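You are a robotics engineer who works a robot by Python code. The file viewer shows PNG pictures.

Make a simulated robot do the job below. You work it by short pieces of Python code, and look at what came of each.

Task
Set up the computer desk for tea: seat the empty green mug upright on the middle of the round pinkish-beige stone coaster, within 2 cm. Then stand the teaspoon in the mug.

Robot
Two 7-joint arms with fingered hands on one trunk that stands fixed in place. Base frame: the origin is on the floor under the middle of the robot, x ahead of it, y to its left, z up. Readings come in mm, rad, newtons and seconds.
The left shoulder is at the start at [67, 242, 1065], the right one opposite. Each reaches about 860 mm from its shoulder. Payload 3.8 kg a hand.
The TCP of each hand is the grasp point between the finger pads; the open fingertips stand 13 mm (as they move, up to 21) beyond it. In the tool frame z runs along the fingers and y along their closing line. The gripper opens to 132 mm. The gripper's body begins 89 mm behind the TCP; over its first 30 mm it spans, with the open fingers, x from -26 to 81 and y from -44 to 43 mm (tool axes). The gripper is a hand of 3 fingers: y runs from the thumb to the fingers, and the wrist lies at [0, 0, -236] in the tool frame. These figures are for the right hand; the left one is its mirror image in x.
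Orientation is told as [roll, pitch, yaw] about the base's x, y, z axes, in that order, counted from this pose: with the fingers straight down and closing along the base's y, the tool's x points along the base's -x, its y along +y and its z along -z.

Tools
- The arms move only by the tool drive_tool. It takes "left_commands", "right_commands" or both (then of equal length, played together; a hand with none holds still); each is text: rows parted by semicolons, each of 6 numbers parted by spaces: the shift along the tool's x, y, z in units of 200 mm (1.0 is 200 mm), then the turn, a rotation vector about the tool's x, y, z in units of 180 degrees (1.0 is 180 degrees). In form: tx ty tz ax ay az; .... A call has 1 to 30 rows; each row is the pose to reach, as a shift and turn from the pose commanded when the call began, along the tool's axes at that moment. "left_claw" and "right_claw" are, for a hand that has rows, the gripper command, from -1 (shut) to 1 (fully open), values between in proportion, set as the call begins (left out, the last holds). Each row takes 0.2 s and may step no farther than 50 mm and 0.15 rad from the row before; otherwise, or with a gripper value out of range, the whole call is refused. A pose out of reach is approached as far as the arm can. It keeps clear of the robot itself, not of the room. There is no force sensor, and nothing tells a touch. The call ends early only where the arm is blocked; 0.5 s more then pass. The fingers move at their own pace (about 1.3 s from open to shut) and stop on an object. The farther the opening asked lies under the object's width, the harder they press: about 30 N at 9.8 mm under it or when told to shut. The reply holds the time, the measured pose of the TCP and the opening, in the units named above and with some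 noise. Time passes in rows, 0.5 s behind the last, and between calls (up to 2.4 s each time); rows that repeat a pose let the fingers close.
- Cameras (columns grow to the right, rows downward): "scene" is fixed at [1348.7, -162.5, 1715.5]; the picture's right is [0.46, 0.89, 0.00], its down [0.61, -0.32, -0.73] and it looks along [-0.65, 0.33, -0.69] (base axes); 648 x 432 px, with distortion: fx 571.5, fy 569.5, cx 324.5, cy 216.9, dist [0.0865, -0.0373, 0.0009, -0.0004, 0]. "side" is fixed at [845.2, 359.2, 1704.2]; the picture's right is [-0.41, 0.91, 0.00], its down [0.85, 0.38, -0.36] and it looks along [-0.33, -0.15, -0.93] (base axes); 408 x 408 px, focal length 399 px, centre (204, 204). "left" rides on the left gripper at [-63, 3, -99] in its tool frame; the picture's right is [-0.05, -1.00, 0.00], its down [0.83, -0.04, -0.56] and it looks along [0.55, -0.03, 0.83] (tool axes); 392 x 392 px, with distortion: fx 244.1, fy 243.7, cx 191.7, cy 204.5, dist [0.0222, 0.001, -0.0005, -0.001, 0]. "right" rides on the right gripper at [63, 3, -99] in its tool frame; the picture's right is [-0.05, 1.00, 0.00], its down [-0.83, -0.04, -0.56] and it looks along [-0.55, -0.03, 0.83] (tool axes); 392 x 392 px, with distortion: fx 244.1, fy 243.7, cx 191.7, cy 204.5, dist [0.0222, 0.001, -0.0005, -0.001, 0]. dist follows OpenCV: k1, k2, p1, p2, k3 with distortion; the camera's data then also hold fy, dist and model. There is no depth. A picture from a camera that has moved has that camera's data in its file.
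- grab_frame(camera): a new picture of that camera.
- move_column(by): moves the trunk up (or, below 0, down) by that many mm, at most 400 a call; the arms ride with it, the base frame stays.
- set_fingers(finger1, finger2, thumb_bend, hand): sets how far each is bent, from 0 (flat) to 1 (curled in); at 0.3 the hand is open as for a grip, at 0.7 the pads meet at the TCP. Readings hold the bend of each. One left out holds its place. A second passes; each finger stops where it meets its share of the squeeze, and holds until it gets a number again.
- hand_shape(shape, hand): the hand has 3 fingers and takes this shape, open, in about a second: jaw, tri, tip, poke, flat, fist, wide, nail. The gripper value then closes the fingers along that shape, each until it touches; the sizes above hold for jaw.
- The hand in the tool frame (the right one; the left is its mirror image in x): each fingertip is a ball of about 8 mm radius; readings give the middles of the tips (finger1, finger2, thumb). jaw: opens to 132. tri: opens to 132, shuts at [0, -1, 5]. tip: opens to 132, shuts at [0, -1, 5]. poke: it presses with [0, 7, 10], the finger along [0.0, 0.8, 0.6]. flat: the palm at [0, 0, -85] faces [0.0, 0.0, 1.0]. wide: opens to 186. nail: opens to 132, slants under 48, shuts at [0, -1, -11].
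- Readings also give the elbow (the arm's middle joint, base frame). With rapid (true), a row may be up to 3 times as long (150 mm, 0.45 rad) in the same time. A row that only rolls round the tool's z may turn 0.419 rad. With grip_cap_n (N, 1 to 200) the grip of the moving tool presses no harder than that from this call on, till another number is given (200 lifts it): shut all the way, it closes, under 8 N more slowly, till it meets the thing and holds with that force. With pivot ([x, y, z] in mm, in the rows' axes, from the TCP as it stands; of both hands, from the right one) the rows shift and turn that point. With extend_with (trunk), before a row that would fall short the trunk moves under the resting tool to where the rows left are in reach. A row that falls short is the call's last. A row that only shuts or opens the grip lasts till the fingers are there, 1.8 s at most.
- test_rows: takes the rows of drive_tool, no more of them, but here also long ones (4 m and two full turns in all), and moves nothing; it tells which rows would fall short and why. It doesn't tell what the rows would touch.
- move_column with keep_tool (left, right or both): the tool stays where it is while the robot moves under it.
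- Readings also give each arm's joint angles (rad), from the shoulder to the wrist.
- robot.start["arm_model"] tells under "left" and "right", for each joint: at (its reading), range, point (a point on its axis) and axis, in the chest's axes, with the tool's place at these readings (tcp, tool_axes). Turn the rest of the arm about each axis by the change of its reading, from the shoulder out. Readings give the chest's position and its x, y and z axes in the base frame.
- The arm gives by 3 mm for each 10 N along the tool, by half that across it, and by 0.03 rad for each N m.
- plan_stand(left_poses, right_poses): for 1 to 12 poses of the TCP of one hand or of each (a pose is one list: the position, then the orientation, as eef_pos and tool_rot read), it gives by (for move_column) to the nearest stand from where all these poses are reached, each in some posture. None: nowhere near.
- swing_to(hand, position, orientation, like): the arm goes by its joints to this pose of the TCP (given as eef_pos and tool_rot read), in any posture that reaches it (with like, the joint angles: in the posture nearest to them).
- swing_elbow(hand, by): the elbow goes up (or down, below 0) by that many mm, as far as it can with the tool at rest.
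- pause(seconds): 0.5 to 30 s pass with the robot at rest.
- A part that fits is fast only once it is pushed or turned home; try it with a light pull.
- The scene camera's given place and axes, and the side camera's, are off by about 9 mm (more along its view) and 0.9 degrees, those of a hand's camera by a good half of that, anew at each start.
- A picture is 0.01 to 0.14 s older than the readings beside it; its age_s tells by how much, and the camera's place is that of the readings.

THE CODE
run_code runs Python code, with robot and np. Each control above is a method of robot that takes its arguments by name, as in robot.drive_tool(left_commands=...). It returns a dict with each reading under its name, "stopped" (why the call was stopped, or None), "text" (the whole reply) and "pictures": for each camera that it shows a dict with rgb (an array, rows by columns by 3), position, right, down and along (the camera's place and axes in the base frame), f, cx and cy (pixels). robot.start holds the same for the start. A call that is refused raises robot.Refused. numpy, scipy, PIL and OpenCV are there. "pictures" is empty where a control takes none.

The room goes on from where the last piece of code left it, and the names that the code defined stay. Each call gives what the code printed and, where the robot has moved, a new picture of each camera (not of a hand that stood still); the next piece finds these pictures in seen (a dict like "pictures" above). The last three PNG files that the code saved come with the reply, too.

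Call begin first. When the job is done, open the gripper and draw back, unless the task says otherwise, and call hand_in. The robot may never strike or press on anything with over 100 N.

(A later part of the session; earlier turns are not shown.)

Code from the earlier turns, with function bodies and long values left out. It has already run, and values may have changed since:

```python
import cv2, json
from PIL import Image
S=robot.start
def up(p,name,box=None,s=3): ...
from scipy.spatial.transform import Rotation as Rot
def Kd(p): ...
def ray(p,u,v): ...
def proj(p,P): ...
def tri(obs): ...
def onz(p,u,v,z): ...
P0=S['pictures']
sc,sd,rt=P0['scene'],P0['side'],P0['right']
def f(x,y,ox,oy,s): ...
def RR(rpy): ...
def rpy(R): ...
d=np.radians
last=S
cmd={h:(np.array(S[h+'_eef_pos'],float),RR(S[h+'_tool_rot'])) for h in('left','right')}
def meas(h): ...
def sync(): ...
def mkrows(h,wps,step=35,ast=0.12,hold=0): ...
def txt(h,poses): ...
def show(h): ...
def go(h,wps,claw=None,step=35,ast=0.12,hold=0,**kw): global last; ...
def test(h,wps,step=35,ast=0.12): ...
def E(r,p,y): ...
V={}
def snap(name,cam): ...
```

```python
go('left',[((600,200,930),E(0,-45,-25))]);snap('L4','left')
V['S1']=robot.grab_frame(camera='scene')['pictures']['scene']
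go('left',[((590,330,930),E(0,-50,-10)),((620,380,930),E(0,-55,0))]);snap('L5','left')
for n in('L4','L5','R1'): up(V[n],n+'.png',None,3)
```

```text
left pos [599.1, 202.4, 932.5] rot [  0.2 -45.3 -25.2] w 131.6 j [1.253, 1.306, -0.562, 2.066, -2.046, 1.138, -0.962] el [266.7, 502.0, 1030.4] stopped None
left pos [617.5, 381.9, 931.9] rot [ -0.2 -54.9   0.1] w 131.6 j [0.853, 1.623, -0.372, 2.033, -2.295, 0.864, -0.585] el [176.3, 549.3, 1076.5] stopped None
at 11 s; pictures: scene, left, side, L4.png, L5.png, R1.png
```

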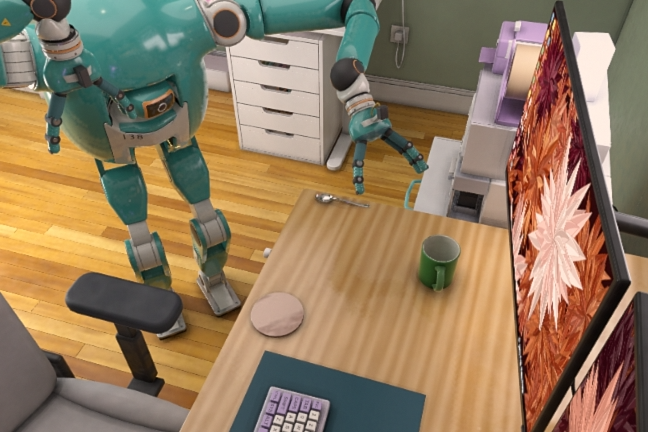

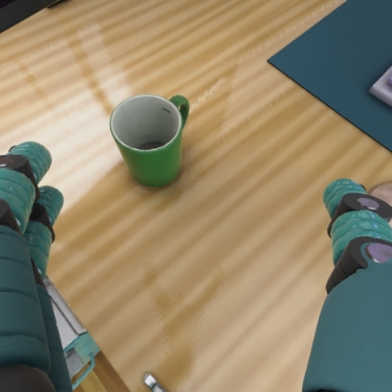

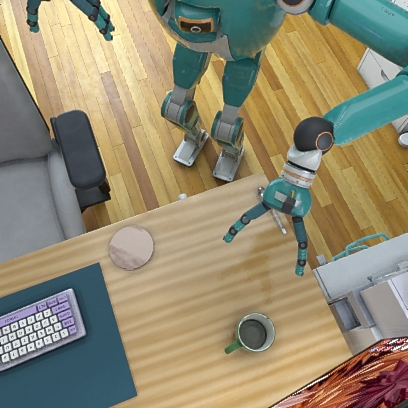

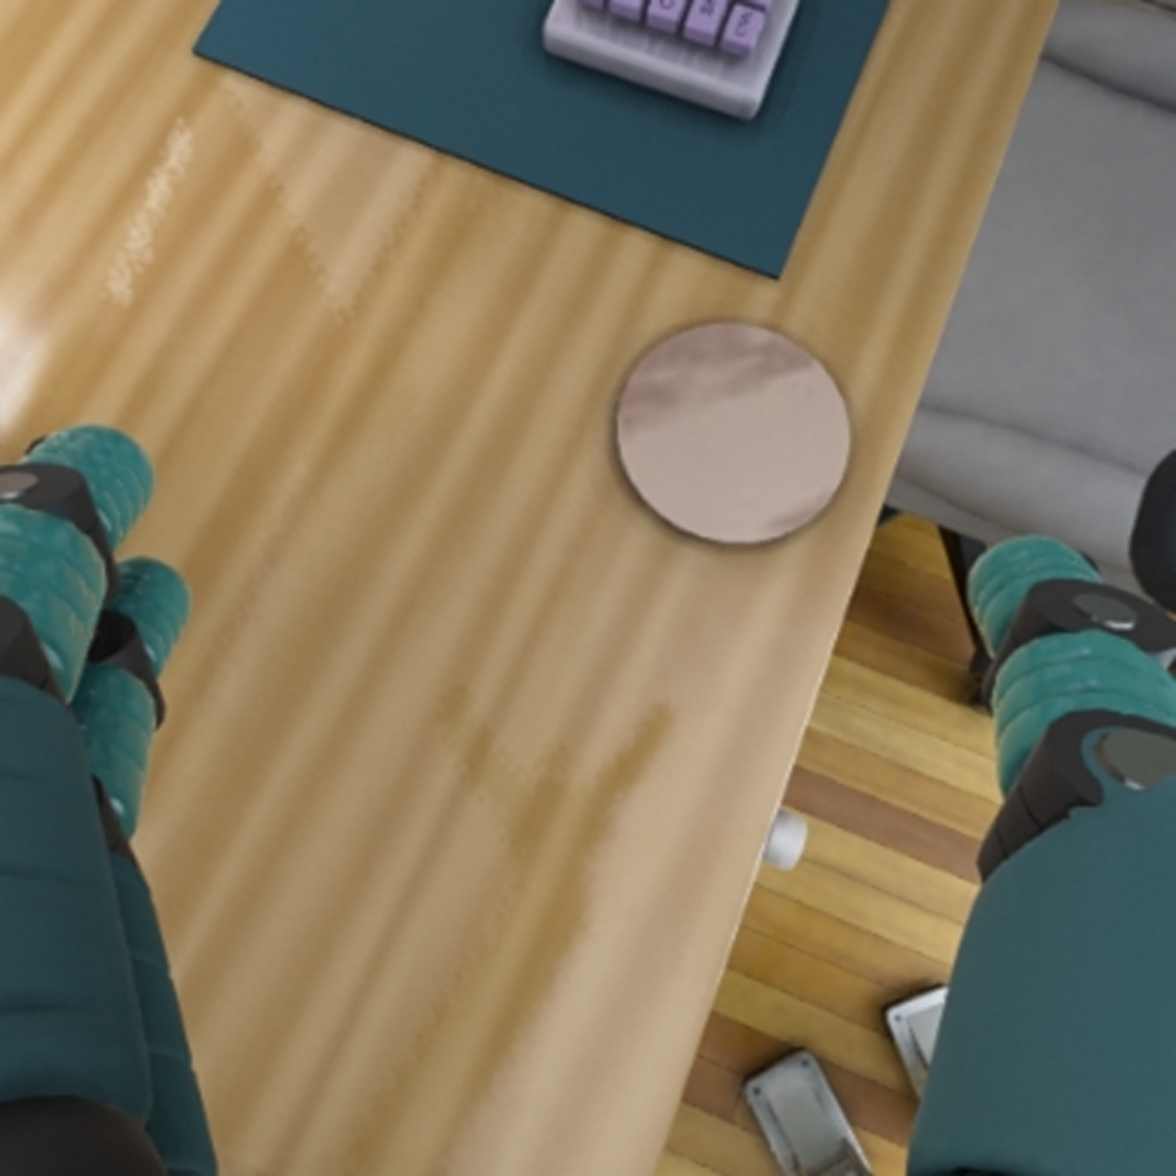

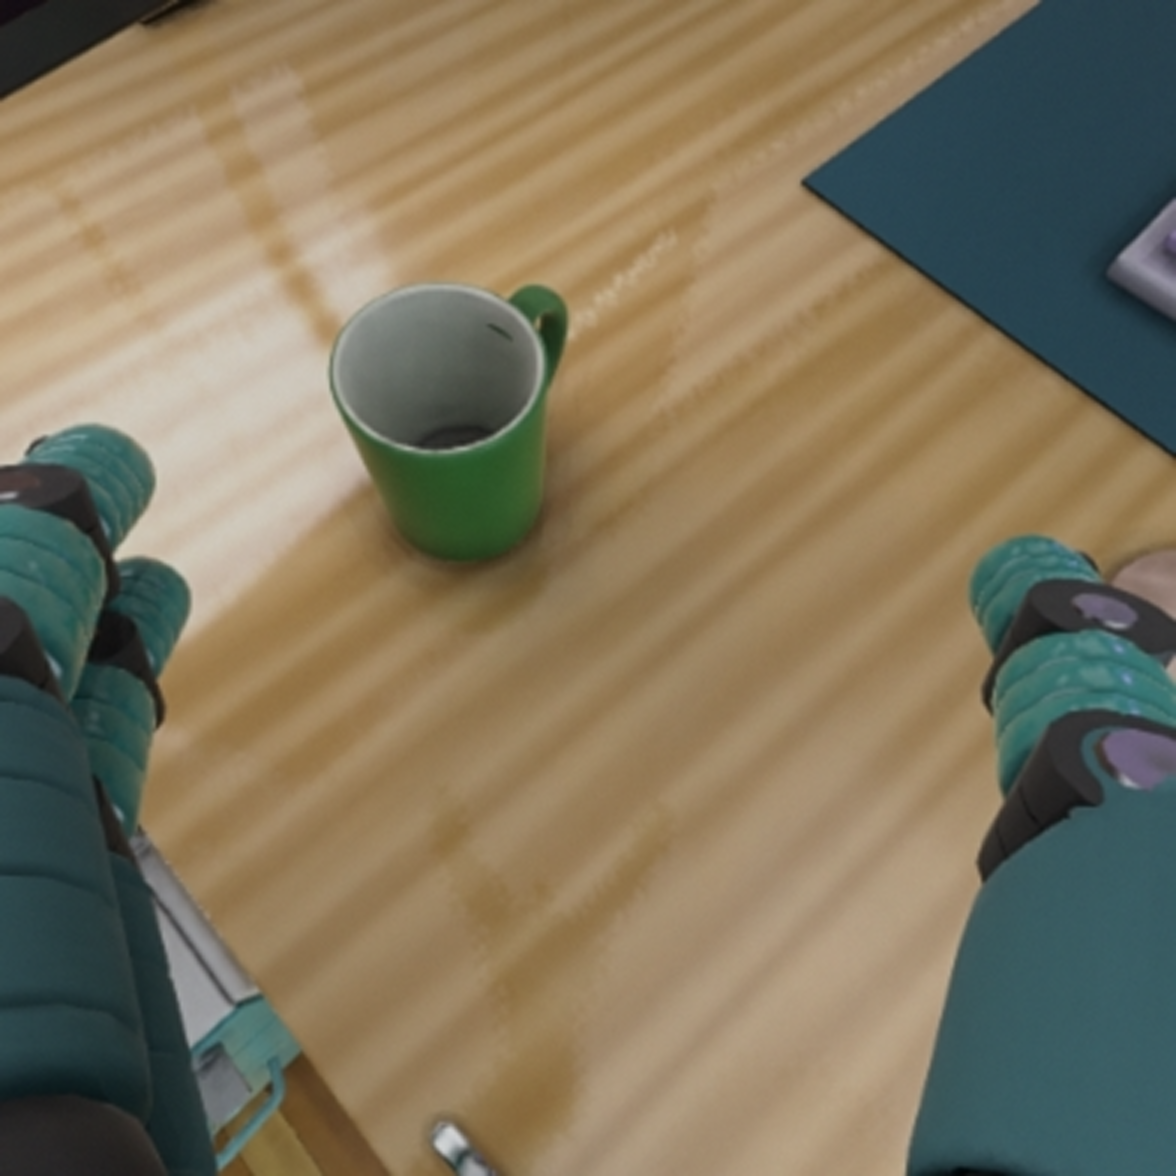

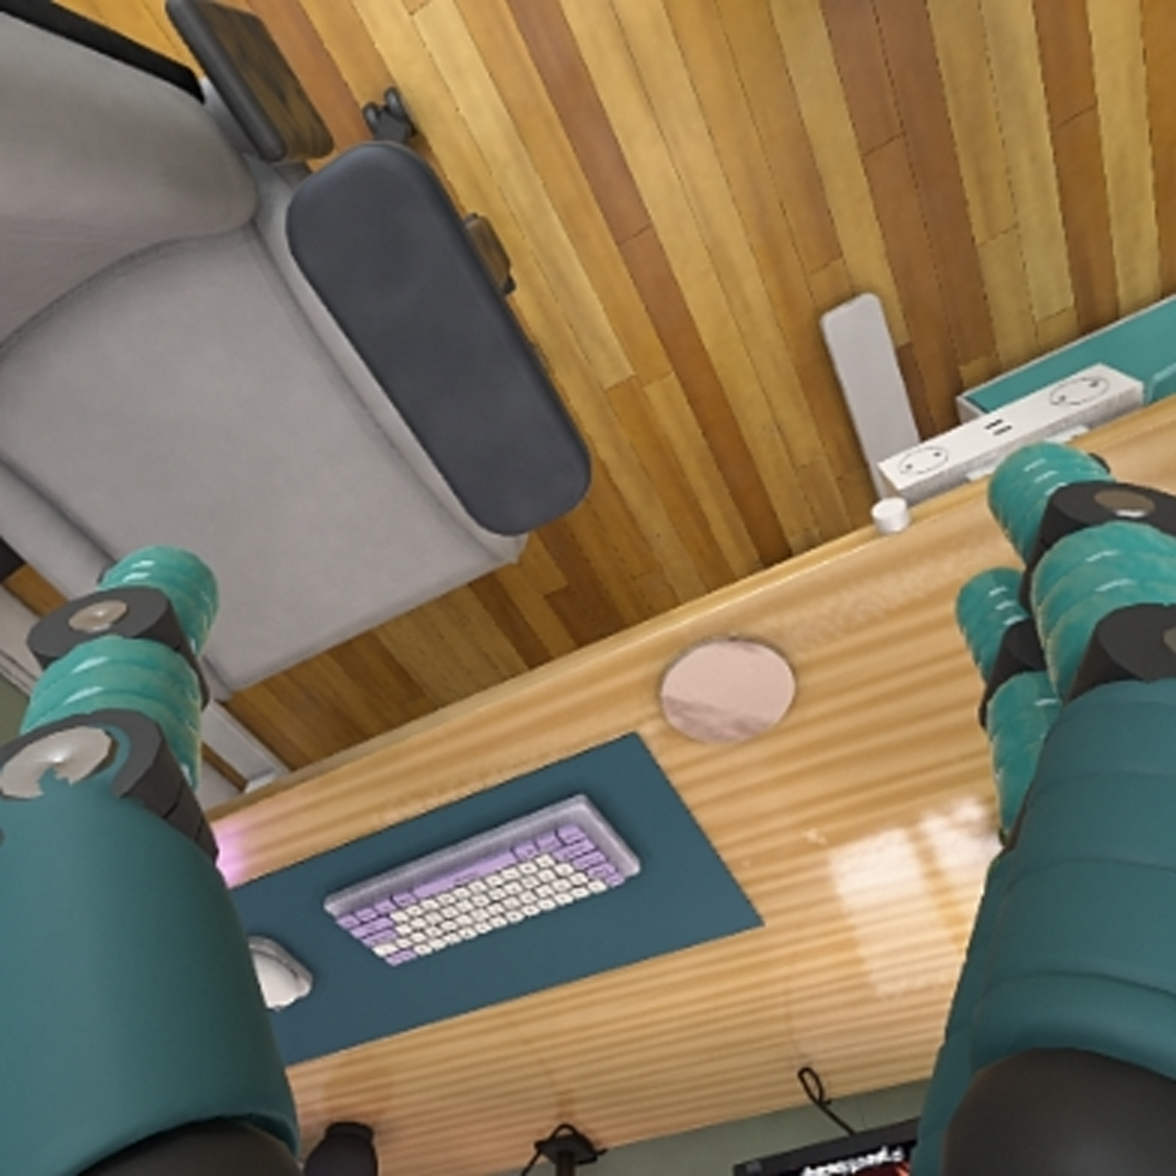

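```python
from scipy.optimize import least_squares
V['sc']=sc;V['sd']=sd
def camof(n): return {'L':'left','R':'right'}.get(n[0]) or {'sc':'scene','sd':'side'}[n[:2]]
def corr(p,e):
    q=dict(p);A=np.stack([p['right'],p['down'],p['along']],1)
    U,_,Wt=np.linalg.svd(A);A=U@Wt
    q['position']=p['position']+A@e[:3];A=A@Rot.from_rotvec(e[3:]).as_matrix()
    q['right'],q['down'],q['along']=A.T;return q
g=lambda x,y:f(x,y,0,0,3)
fs=lambda x,y:f(x,y,230,170,4)
fd=lambda x,y:f(x,y,90,160,4)
pts={
'matA':{'sc':fs(142,722),'sd':fd(37,408),'R0':g(568,724),'R1':g(636,731),'L4':g(779,278)},
'matB':{'sc':f(77,1186,400,0,3),'sd':(137.3,395.5),'R0':g(795,875),'R1':g(764,924),'L1':g(799,315),'L2':g(673,232),'L4':g(193,51),'L5':g(802,182)},
'hend':{'sc':fs(556,145),'sd':fd(783,298),'L1':g(451,992),'L3':g(412,476),'L5':g(438,1122)},
'tip':{'sc':fs(342,104),'sd':fd(680,108),'L3':g(503,782)},
'knob':{'R0':g(700,447),'R1':g(890,511),'L2':g(778,1046),'L3':g(948,808),'L4':g(797,840)},
}
del pts['knob']
circ={
'rim':{'L1':[g(430,402),g(507,347),g(588,400),g(510,457)],
       'L2':[g(155,300),g(250,236),g(331,290),g(235,355)],
       'L5':[g(331,370),g(437,283),g(548,365),g(440,453)],
       'sc':[fs(767,305),fs(840,259),fs(922,320),fs(850,370)],
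       'sd':[fd(589,689),fd(664,610),fd(743,689),fd(666,768)]},
'coa':{'L4':[g(617,428),g(730,323),g(850,435),g(738,542)],
       'L2':[g(809,640),g(895,562),g(940,765)],
       'R0':[g(565,660),g(630,611),g(697,665),g(632,716)],
       'R1':[g(661,692),g(730,640),g(795,688),g(722,743)],
       'sc':[fs(84,580),fs(195,488),fs(296,570),fs(185,664)],
       'sd':[fd(78,352),fd(168,262),fd(255,346),fd(164,439)]},
}
cams=['left','right','scene','side']
def BA():
    pn=list(pts);cn=list(circ)
    x0=np.r_[np.zeros(24),np.concatenate([tri([(V[n],*uv) for n,uv in pts[k].items()])[0] for k in pn]),np.concatenate([cinit[k] for k in cn])]
    def res(x):
        ee={c:x[6*i:6*i+6]*np.r_[1,1,1,.001,.001,.001] for i,c in enumerate(cams)}
        W={}
        def C(n):
            if n not in W: W[n]=corr(V[n],ee[camof(n)])
            return W[n]
        r=[]
        for i,c in enumerate(cams):
            s=0.55 if i<2 else 1
            r+=list(x[6*i:6*i+6]/(s*np.array([5,5,8,9,9,9.])))
        for i,k in enumerate(pn):
            for n,uv in pts[k].items(): r+=list((proj(C(n),x[24+3*i:27+3*i])[0]-uv)/0.6)
        o=24+3*len(pn)
        for i,k in enumerate(cn):
            cx,cy,cz,cr=x[o+4*i:o+4*i+4]
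            for n,L in circ[k].items():
                for uv in L:
                    P=onz(C(n),*uv,cz);dv=P[:2]-[cx,cy];Q=np.r_[np.array([cx,cy])+dv/np.linalg.norm(dv)*cr,cz]
                    r.append(np.sign(np.linalg.norm(dv)-cr)*np.linalg.norm(proj(C(n),Q)[0]-uv)/0.6)
        return np.array(r)
    s=least_squares(res,x0,loss='soft_l1')
    x=s.x;cov=np.linalg.inv(s.jac.T@s.jac);sg=np.sqrt(np.diag(cov))
    print('rms',np.sqrt(np.mean(s.fun**2)),'max',abs(s.fun).max())
    global EE
    EE={c:x[6*i:6*i+6]*np.r_[1,1,1,.001,.001,.001] for i,c in enumerate(cams)}
    for i,c in enumerate(cams): print(c,x[6*i:6*i+6].round(1),sg[6*i:6*i+6].round(1))
    for i,k in enumerate(pn): print(k,x[24+3*i:27+3*i].round(1),sg[24+3*i:27+3*i].round(1))
    o=24+3*len(pn)
    for i,k in enumerate(cn): print(k,x[o+4*i:o+4*i+4].round(1),sg[o+4*i:o+4*i+4].round(1))
cinit={'rim':[750,426,850,42],'coa':[669,86,750,55]}
BA()
def CC(n): return corr(V[n],EE[camof(n)])
```

```text
rms 0.7086003577701154 max 3.333459612530252
left [-0.3  2.9  3.2 -3.   0.1 -0.4] [1.5 1.9 1.6 4.1 2.9 2.9]
right [-3.  -0.  -4.  -3.5 -7.2  4.7] [3.6 2.3 4.3 3.9 5.9 5.2]
scene [  0.4   0.9  -0.5 -30.    8.6  11.7] [4.5 4.6 4.7 3.9 3.5 4.9]
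side [-1.4  0.9 12.1 -1.8 -5.3  6.1] [4.4 4.2 3.9 4.3 4.3 4.1]
matA [749.1  21.7 719.6] [1.5 1.4 2.8]
matB [976.7 246.8 719.1] [2.  1.6 2.6]
hend [493.5 419.4 717.9] [1.3 1.5 2.9]
tip [402.5 313.4 726.7] [1.8 1.4 4.4]
rim [754.1 430.6 812.3  39.3] [1.6 1.4 1.9 0.3]
coa [682.9  78.9 724.   55.4] [1.2 1.1 2.6 0.4]
at 11 s; pictures: none, as the robot has not moved
```

```python
def overlay(n,curves,name,s=3,box=None):
    p=CC(n) if isinstance(n,str) else n
    im=cv2.resize(p['rgb'],None,fx=s,fy=s,interpolation=cv2.INTER_CUBIC)
    for c in curves:
        for u,v in proj(p,c):
            cv2.circle(im,(int(round((u+.5)*s-.5)),int(round((v+.5)*s-.5))),1,(255,0,0),-1)
    if box: im=im[box[1]*s:box[3]*s,box[0]*s:box[2]*s]
    Image.fromarray(im).save(name)
def ring(x,y,z,r,n=48):
    t=np.linspace(0,2*np.pi,n,endpoint=False);return np.stack([x+r*np.cos(t),y+r*np.sin(t),z+0*t],1)
cs=[ring(754.1,430.6,812.3,39.3),ring(754.1,430.6,719,36)]
overlay('L2',cs,'a.png',6,(30,60,160,180));overlay('L5',cs,'b.png',6,(90,80,220,200))
print('handle',onz(CC('sd'),*fd(543,768),785))
for pit in(-60,-70,-80):
  print(pit,robot.plan_stand(left_poses=[[757,431,772,0,d(pit),d(5)],[757,431,850,0,d(pit),d(5)],[640,420,800,0,d(pit),d(5)],[685,78,778,0,d(pit),d(-20)],[685,78,850,0,d(pit),d(-20)],[580,117,820,0,d(pit),d(-20)]])['text'])
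```

```text
handle [815.95138764 387.41870171 785.        ]
-60 by: -100.0
-70 by: -100.0
-80 by: -100.0
at 11 s; pictures: scene, side, a.png, b.png
```

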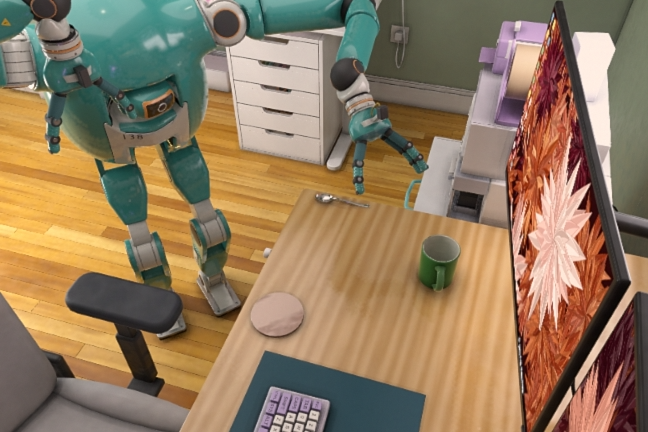

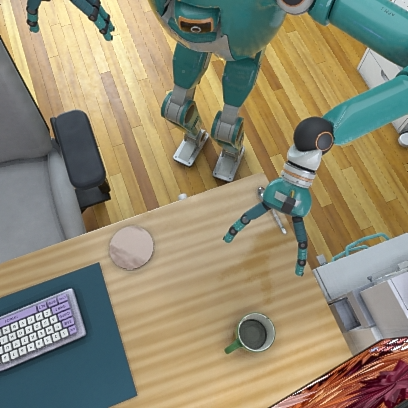

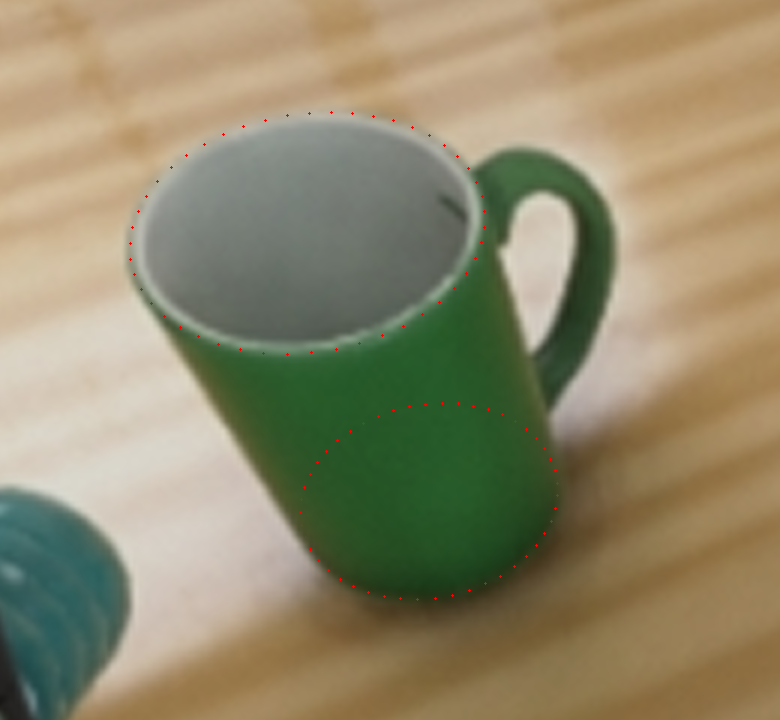

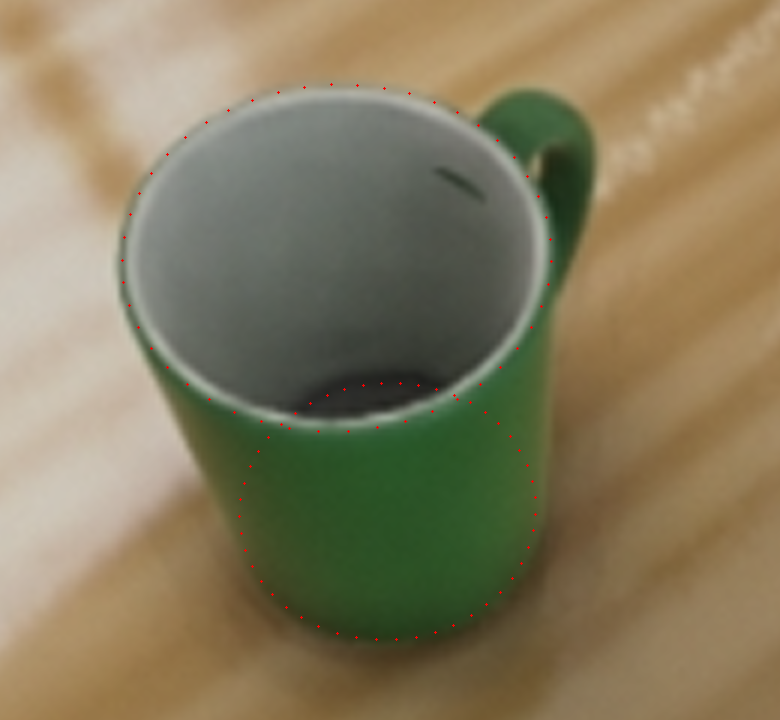

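```python
go('left',[((600,400,980),E(0,-65,5))])
last=robot.move_column(by=-110);print(last['text']);sync()
G=E(0,-72,5);M=np.array([754.1,430.6,772])
test('left',[(M-G[:,2]*120,G),(M+G[:,2]*2,G)])
```

```text
left pos [599.1, 402.5, 979.5] rot [  0.3 -65.    4.6] w 131.6 j [0.546, 1.827, -0.15, 2.152, -2.574, 0.78, -0.169] el [143.4, 548.7, 1134.4] stopped None
time_s: 13.5
left_eef_pos: [599.9, 402.8, 920.8]
left_tool_rot: [-0.003, -1.123, 0.089]
left_width: 131.6
left_shape: jaw
left_bend: [0.3, 0.3, 0.3]
left_fingertips: [[-11.5, 73.6, 4.8], [12.0, 74.0, 4.8], [0.2, -75.2, 4.0]]
left_joint angles: [0.38, 1.705, 0.141, 2.171, -2.55, 0.859, -0.304]
left_elbow: [143.9, 557.4, 1045.4]
right_eef_pos: [401.9, -130.8, 1032.7]
right_tool_rot: [0.001, 0.001, 0.347]
right_width: 131.8
right_shape: jaw
right_bend: [0.3, 0.3, 0.3]
right_fingertips: [[12.0, 73.9, 4.8], [-12.6, 74.2, 5.6], [0.5, -74.3, 4.0]]
right_joint angles: [2.239, 1.119, -0.878, 1.953, 2.079, -1.988, -0.408]
right_elbow: [360.1, -396.2, 1133.8]
trunk travel left (down, up): [-328.0, 153.0]
chest position: [50.4, 0.7, 1028.0]
chest axes: [[0.8594, -0.0003, -0.5113], [0.0, 1.0, -0.0005], [0.5113, 0.0005, 0.8594]]
stopped: the arm was blocked; the commanded pose is now the measured one
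every row is in reach
left fingertips at the last pose, as now bent (base frame): [[757.0, 503.0, 779.0], [749.0, 503.0, 756.0], [765.0, 355.0, 768.0]]
at 13 s; pictures: scene, right, left, side
```

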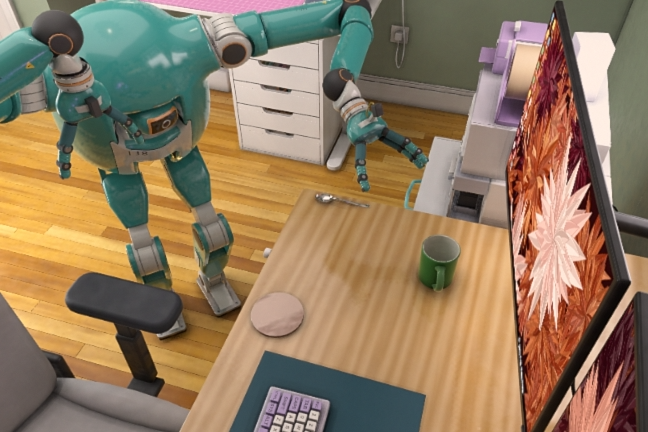

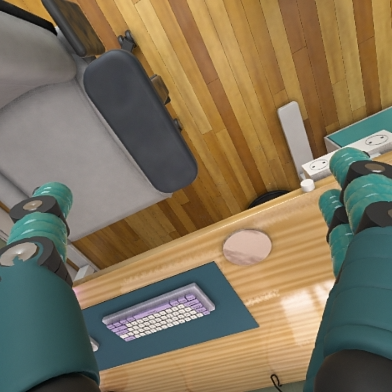

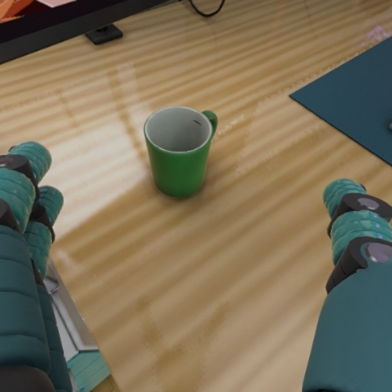

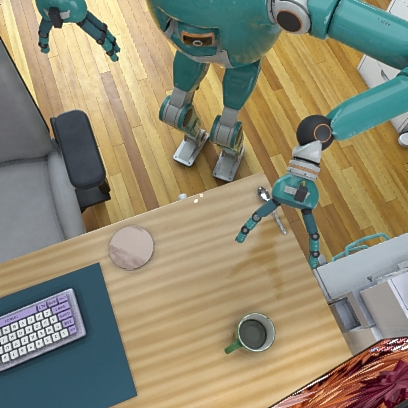

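```python
c=corr(seen['scene'],EE['scene']);s_=corr(seen['side'],EE['side'])
print('foot',onz(c,336,167,0),'drawer corners',onz(c,240,152,0),onz(c,322,165,0))
for z in(700,750,900):print('desk corner at',z,onz(c,358,32,z))
print(proj(c,last['left_elbow']),proj(s_,last['left_elbow']))
up(seen['scene'],'a.png',(0,0,450,250),3)
up(seen['side'],'b.png',(0,0,408,250),3)
up(P0['left'],'c.png',None,3)
```

```text
foot [-419.98072626  838.88761292    0.        ] drawer corners [-732.81222358  489.51331609    0.        ] [-463.4497805   788.51144377    0.        ]
desk corner at 700 [-327.59692394  869.91860315  700.        ]
desk corner at 750 [-244.98121643  819.06421786  750.        ]
desk corner at 900 [  2.86590607 666.50106197 900.        ]
[[351.39104108  11.68704165]] [[439.40085905  60.28583222]]
at 13 s; pictures: a.png, b.png, c.png
```

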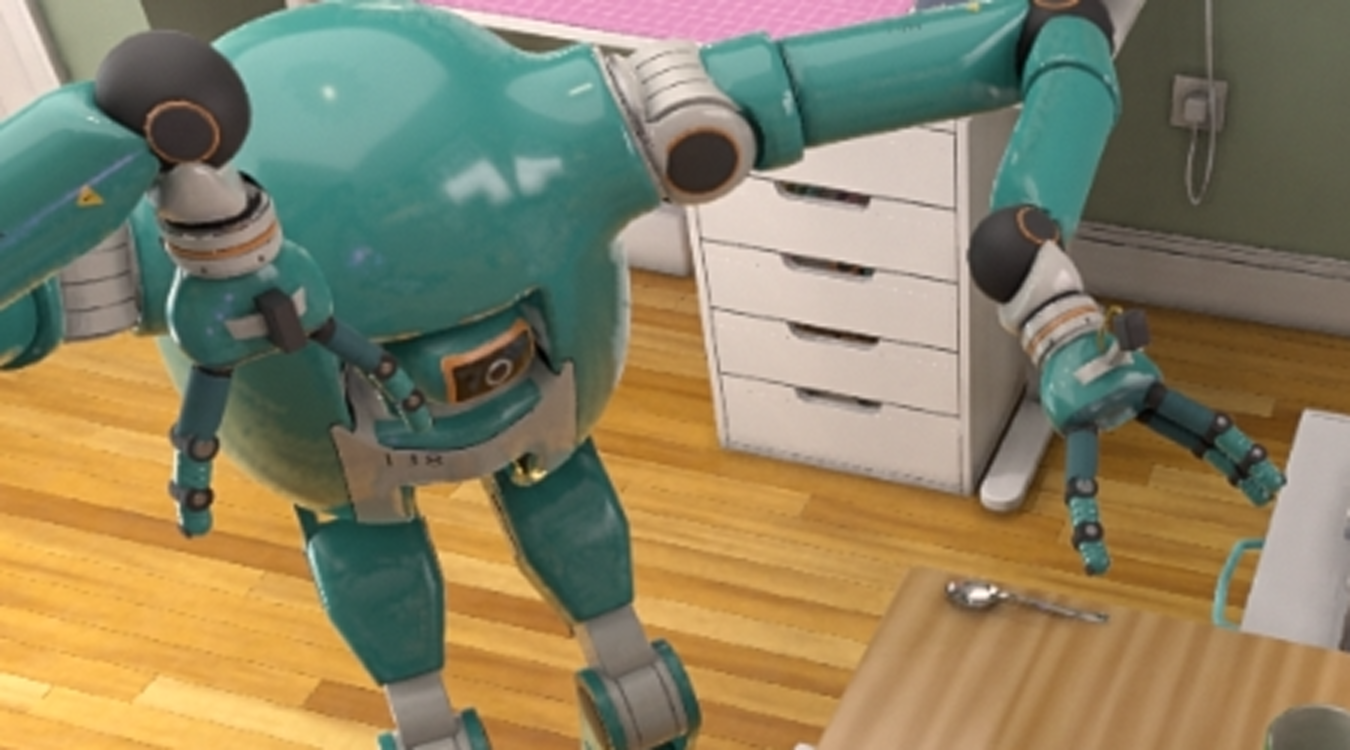

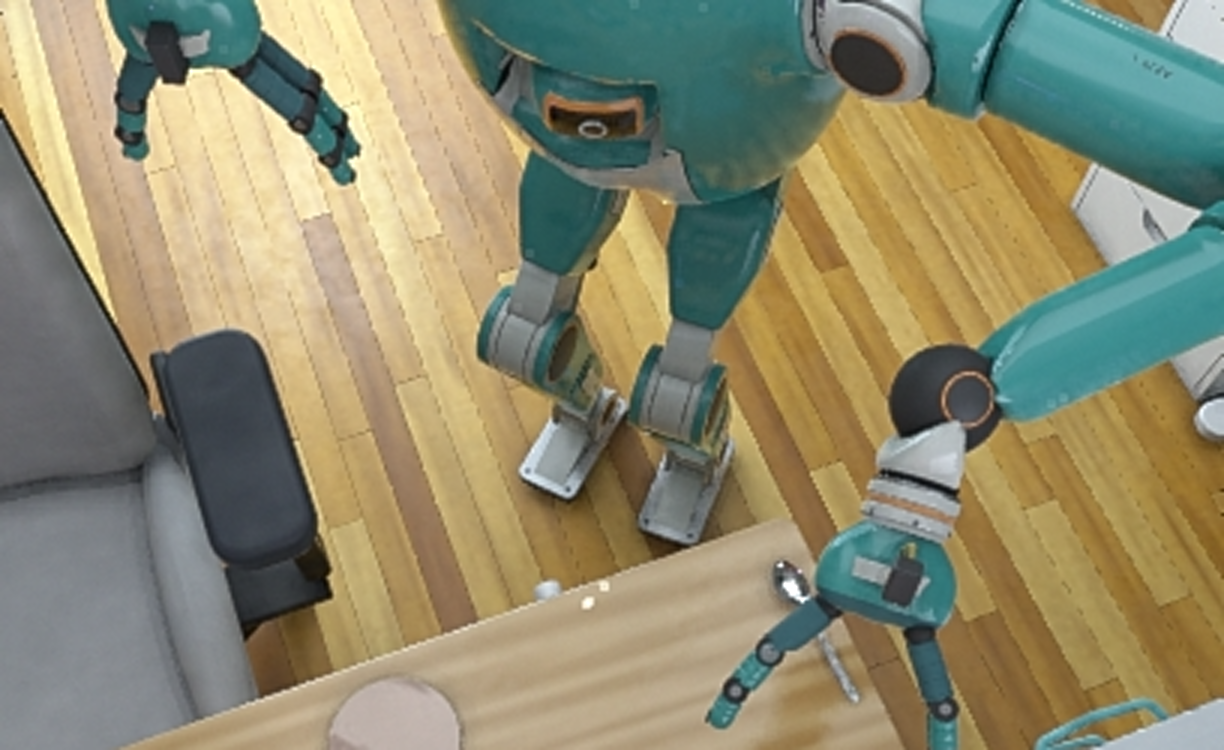

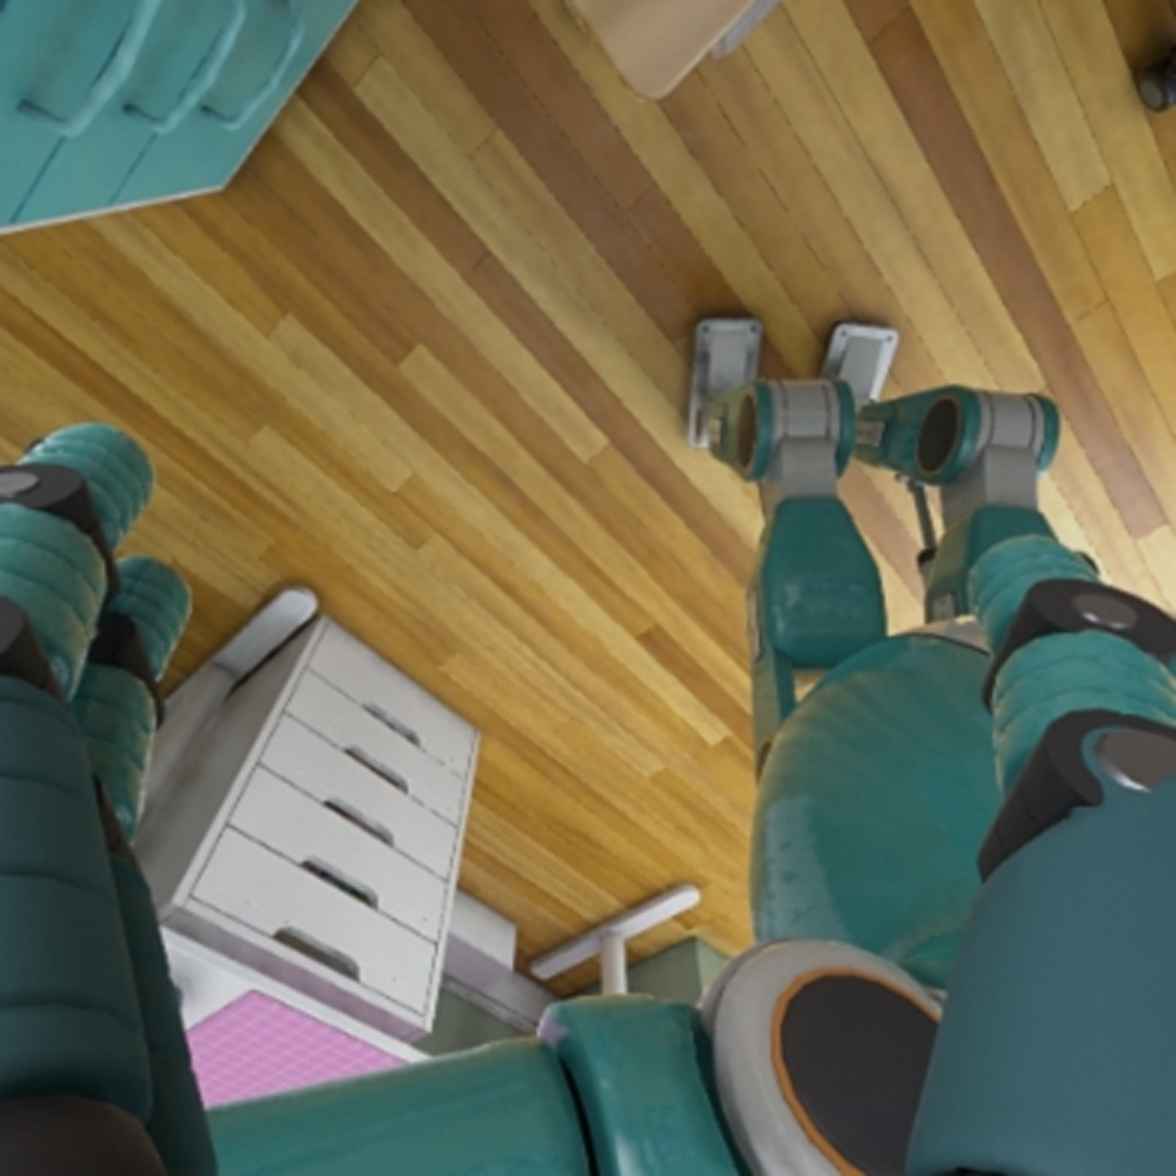

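```python
for k,nm in(('scene','a.png'),('side','b.png')):
    a=P0[k]['rgb'].astype(int);b=seen[k]['rgb'].astype(int)
    Image.fromarray(cv2.resize(np.clip(abs(a-b)*4,0,255).astype(np.uint8),None,fx=2,fy=2)).save(nm)
up(seen['right'],'c.png',None,3)
for z in (500,700,900,1100): print(z,onz(CC('sd'),0,37,z).round(),onz(CC('sd'),52,138,z).round(),onz(CC('sc'),0,292,z).round())
```

```text
500 [ 116. -832.  500.] [ 416. -413.  500.] [ 126. -468.  500.]
700 [ 238. -633.  700.] [ 488. -284.  700.] [ 328. -418.  700.]
900 [ 360. -434.  900.] [ 559. -155.  900.] [ 529. -368.  900.]
1100 [ 482. -234. 1100.] [ 631.  -26. 1100.] [ 730. -317. 1100.]
at 13 s; pictures: a.png, b.png, c.png
```

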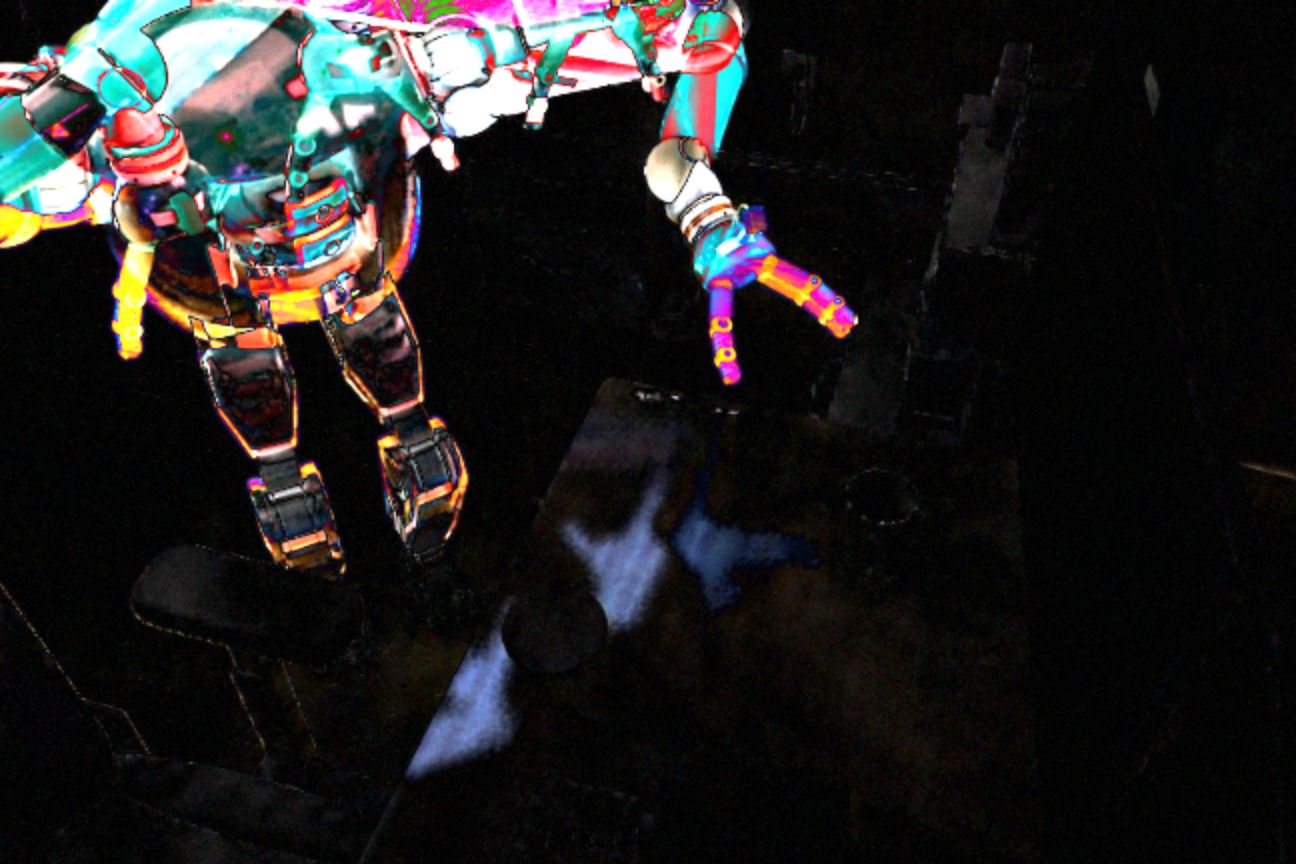

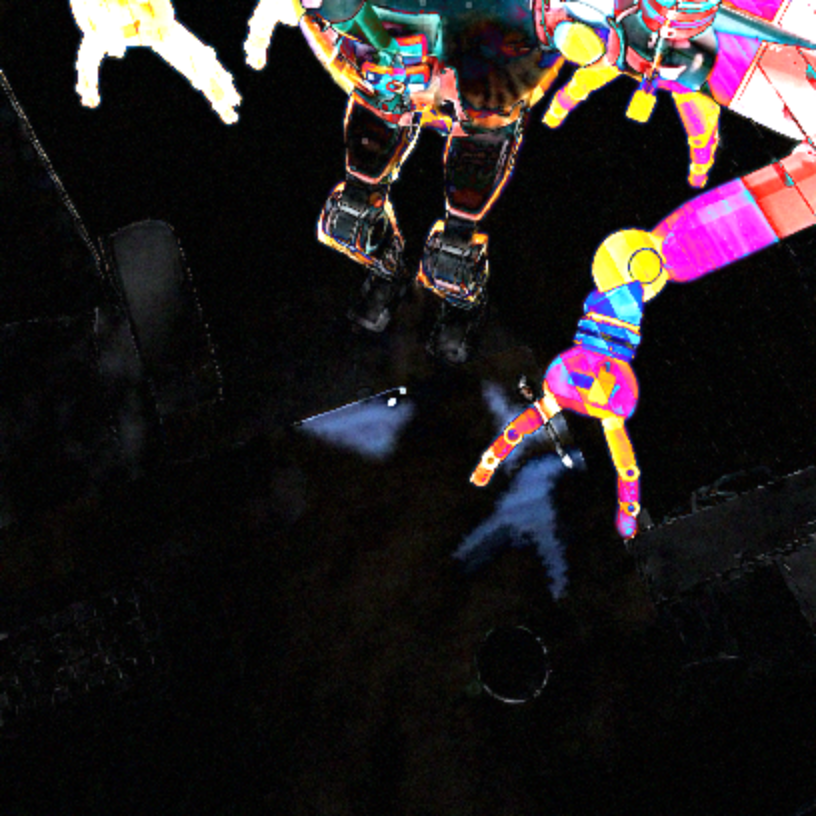

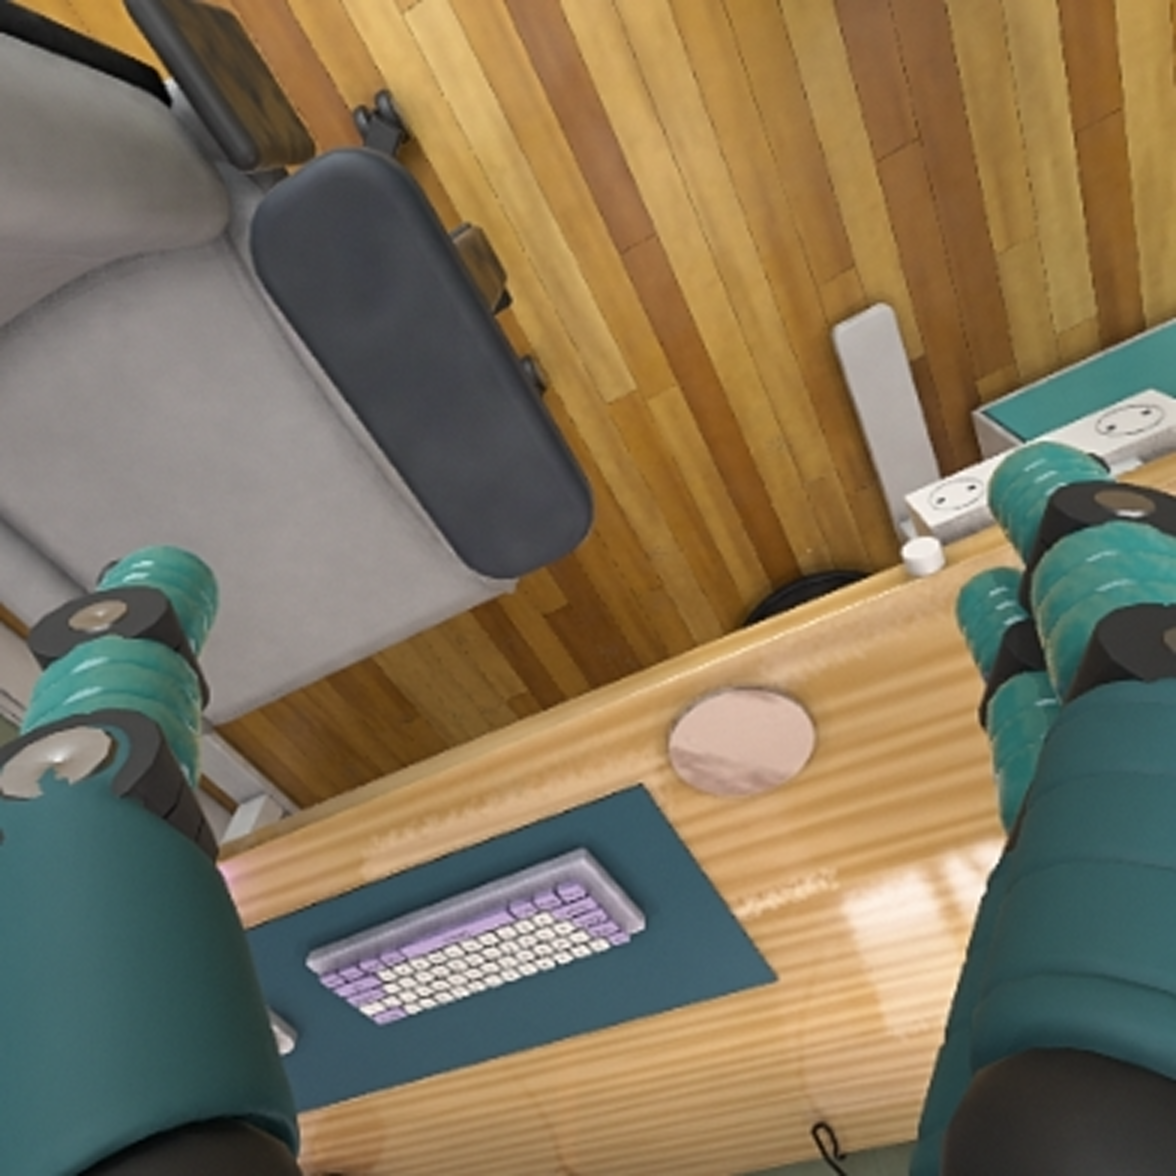

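```python
test('right',[((400,-90,1090),E(0,-10,20)),((420,20,1130),E(0,-20,25))])
go('right',[((400,-90,1090),E(0,-10,20))],step=20)
go('right',[((420,20,1130),E(0,-20,25))],step=25)
```

```text
every row is in reach
right fingertips at the last pose, as now bent (base frame): [[380.0, 83.0, 1121.0], [400.0, 92.0, 1129.0], [453.0, -48.0, 1126.0]]
right pos [400.5, -90.6, 1088.5] rot [-0.1 -9.7 19.9] w 131.8 j [2.557, 1.121, -1.1, 1.913, 2.1, -1.836, -0.421] el [334.1, -379.1, 1207.7] stopped None
right pos [420.6, 20.8, 1129.9] rot [  0.1 -19.8  25. ] w 131.8 j [2.679, 0.838, -1.115, 1.696, 1.943, -1.77, -0.44] el [351.3, -289.5, 1236.4] stopped None
at 16 s; pictures: scene, right, side
```

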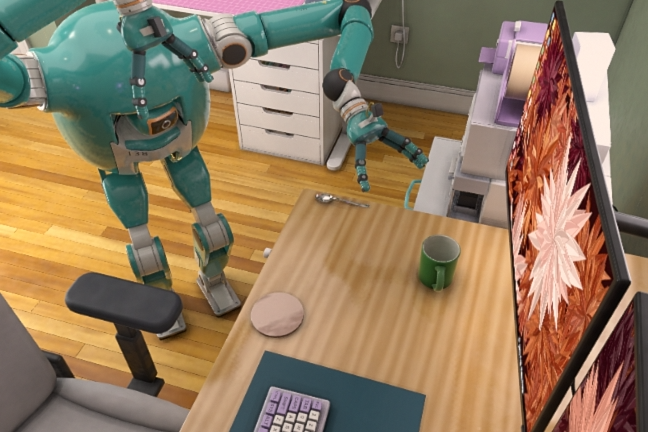

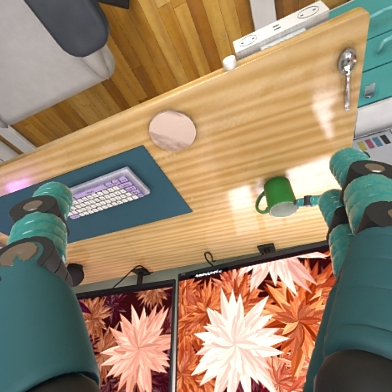

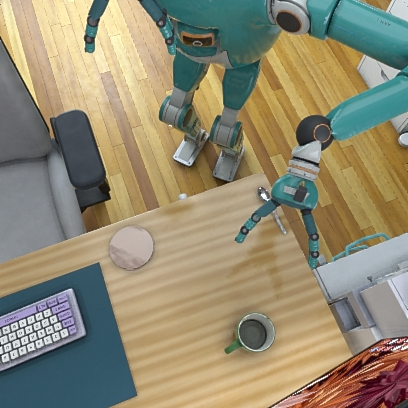

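```python
V['R2']=seen['right']
G2=E(0,-72,-15);Cc=np.array([682.9,78.9,779])
Z=np.array([0,0,1.])
test('left',[(M-G[:,2]*120,G),(M+G[:,2]*2,G),(M+Z*60,G),(Cc+Z*50,G2),(Cc,G2),(Cc-G2[:,2]*110,G2)],step=48)
go('left',[(M-G[:,2]*120+Z*20,G)],step=30)
snap('L6','left')
overlay('L6',cs,'a.png',3)
print(last['chest position'],last['right_elbow'])
```

```text
left hand would fall short: row 11, 12, 13, 14, 15, 16, 17, 18, 19, 20, 21 (row 11: joint 5 at its end (1 is at the shoulder); short by 24.0 mm and 0.017 rad; another posture of the arm reaches the last pose; with extend_with the robot looks for a place from which the rows are in reach)
left fingertips at the last pose, as now bent (base frame): [[609.0, 173.0, 821.0], [601.0, 175.0, 798.0], [566.0, 31.0, 810.0]]
left pos [639.7, 419.1, 828.2] rot [ -0.2 -71.8   5. ] w 131.6 j [0.532, 1.007, 0.099, 1.977, -2.848, 0.792, -0.831] el [144.4, 501.1, 834.7] stopped None
[49.4, -0.5, 1027.9] [348.8, -290.6, 1239.5]
at 18 s; pictures: scene, left, side, a.png
```

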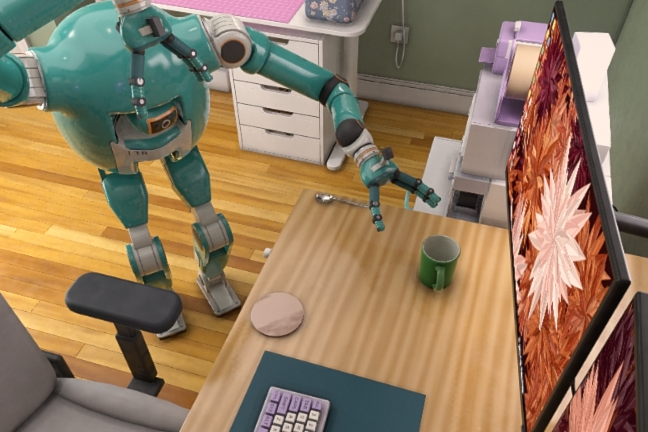

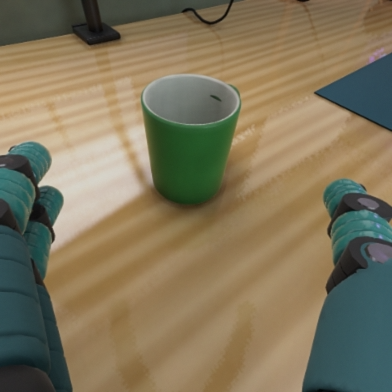

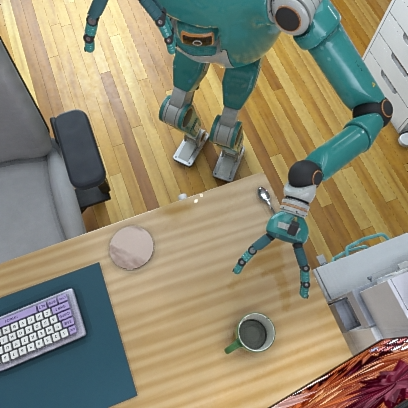

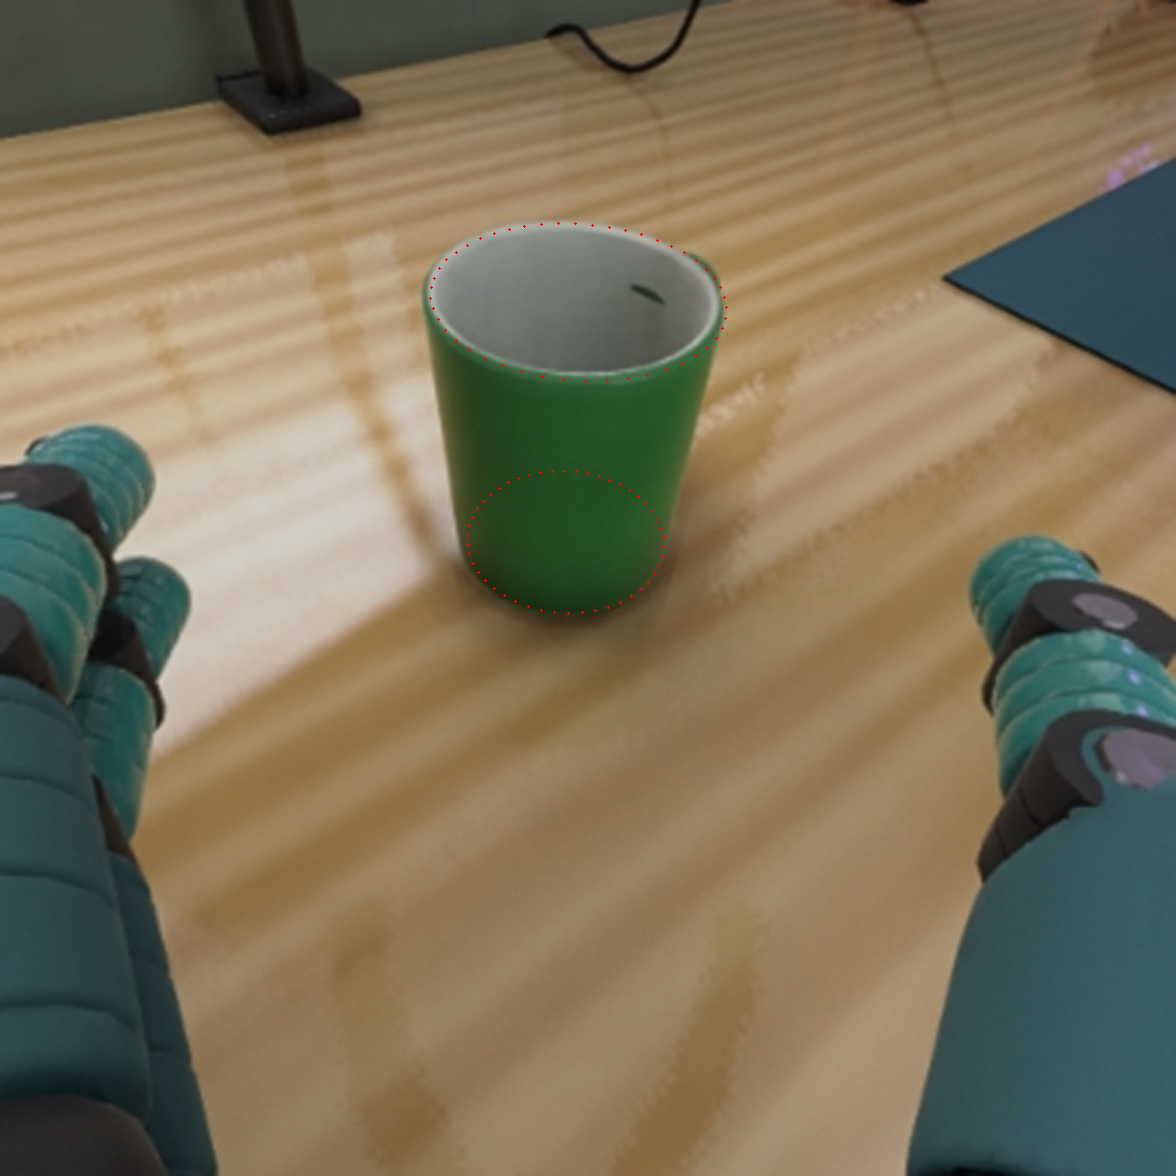

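```python
def tst(h,wps,step=48):
    poses=mkrows(h,wps,step,0.14)
    if len(poses)>30: poses=mkrows(h,wps,step*3,0.42)
    return robot.test_rows(**{h+'_commands':txt(h,poses)})['text'].split('\n')[0]
for pit in(-72,-62,-52):
  for y1,y2 in((5,-15),(5,-35),(-5,-45),(10,0)):
    Ga=E(0,pit,y1);Gb=E(0,pit,y2)
    print(pit,y1,y2,tst('left',[(M-Ga[:,2]*110,Ga),(M+Ga[:,2]*2,Ga),(M+Z*50,Ga),(Cc+Z*45,Gb),(Cc,Gb),(Cc-Gb[:,2]*100,Gb)]))
```

```text
-72 5 -15 left hand would fall short: row 9, 10, 11, 12, 13, 14, 15, 16, 17, 18 (row 9: joint 5 at its end (1 is at the shoulder); short by 30.0 mm and 0.017 rad; another posture of the arm reaches the last pose; with extend_with the robot looks for a place from which the rows are in reach)
-72 5 -35 every row is in reach
-72 -5 -45 every row is in reach
-72 10 0 left hand would fall short: row 1, 2, 3, 4, 5, 6, 7, 8, 9, 10, 11, 12, 13, 14, 15, 16, 17, 18 (row 1: joint 5 at its end (1 is at the shoulder); short by 13.0 mm and 0.052 rad; another posture of the arm reaches the last pose; with extend_with the robot looks for a place from which the rows are in reach)
-62 5 -15 left hand would fall short: row 16, 17, 18, 19 (row 16: joint 5 at its end (1 is at the shoulder); short by 28.0 mm and 0.0 rad; another posture of the arm reaches the last pose; with extend_with the robot looks for a place from which the rows are in reach)
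-62 5 -35 every row is in reach
-62 -5 -45 every row is in reach
-62 10 0 every row is in reach
-52 5 -15 every row is in reach
-52 5 -35 every row is in reach
-52 -5 -45 every row is in reach
-52 10 0 every row is in reach
at 18 s; pictures: scene, side
```

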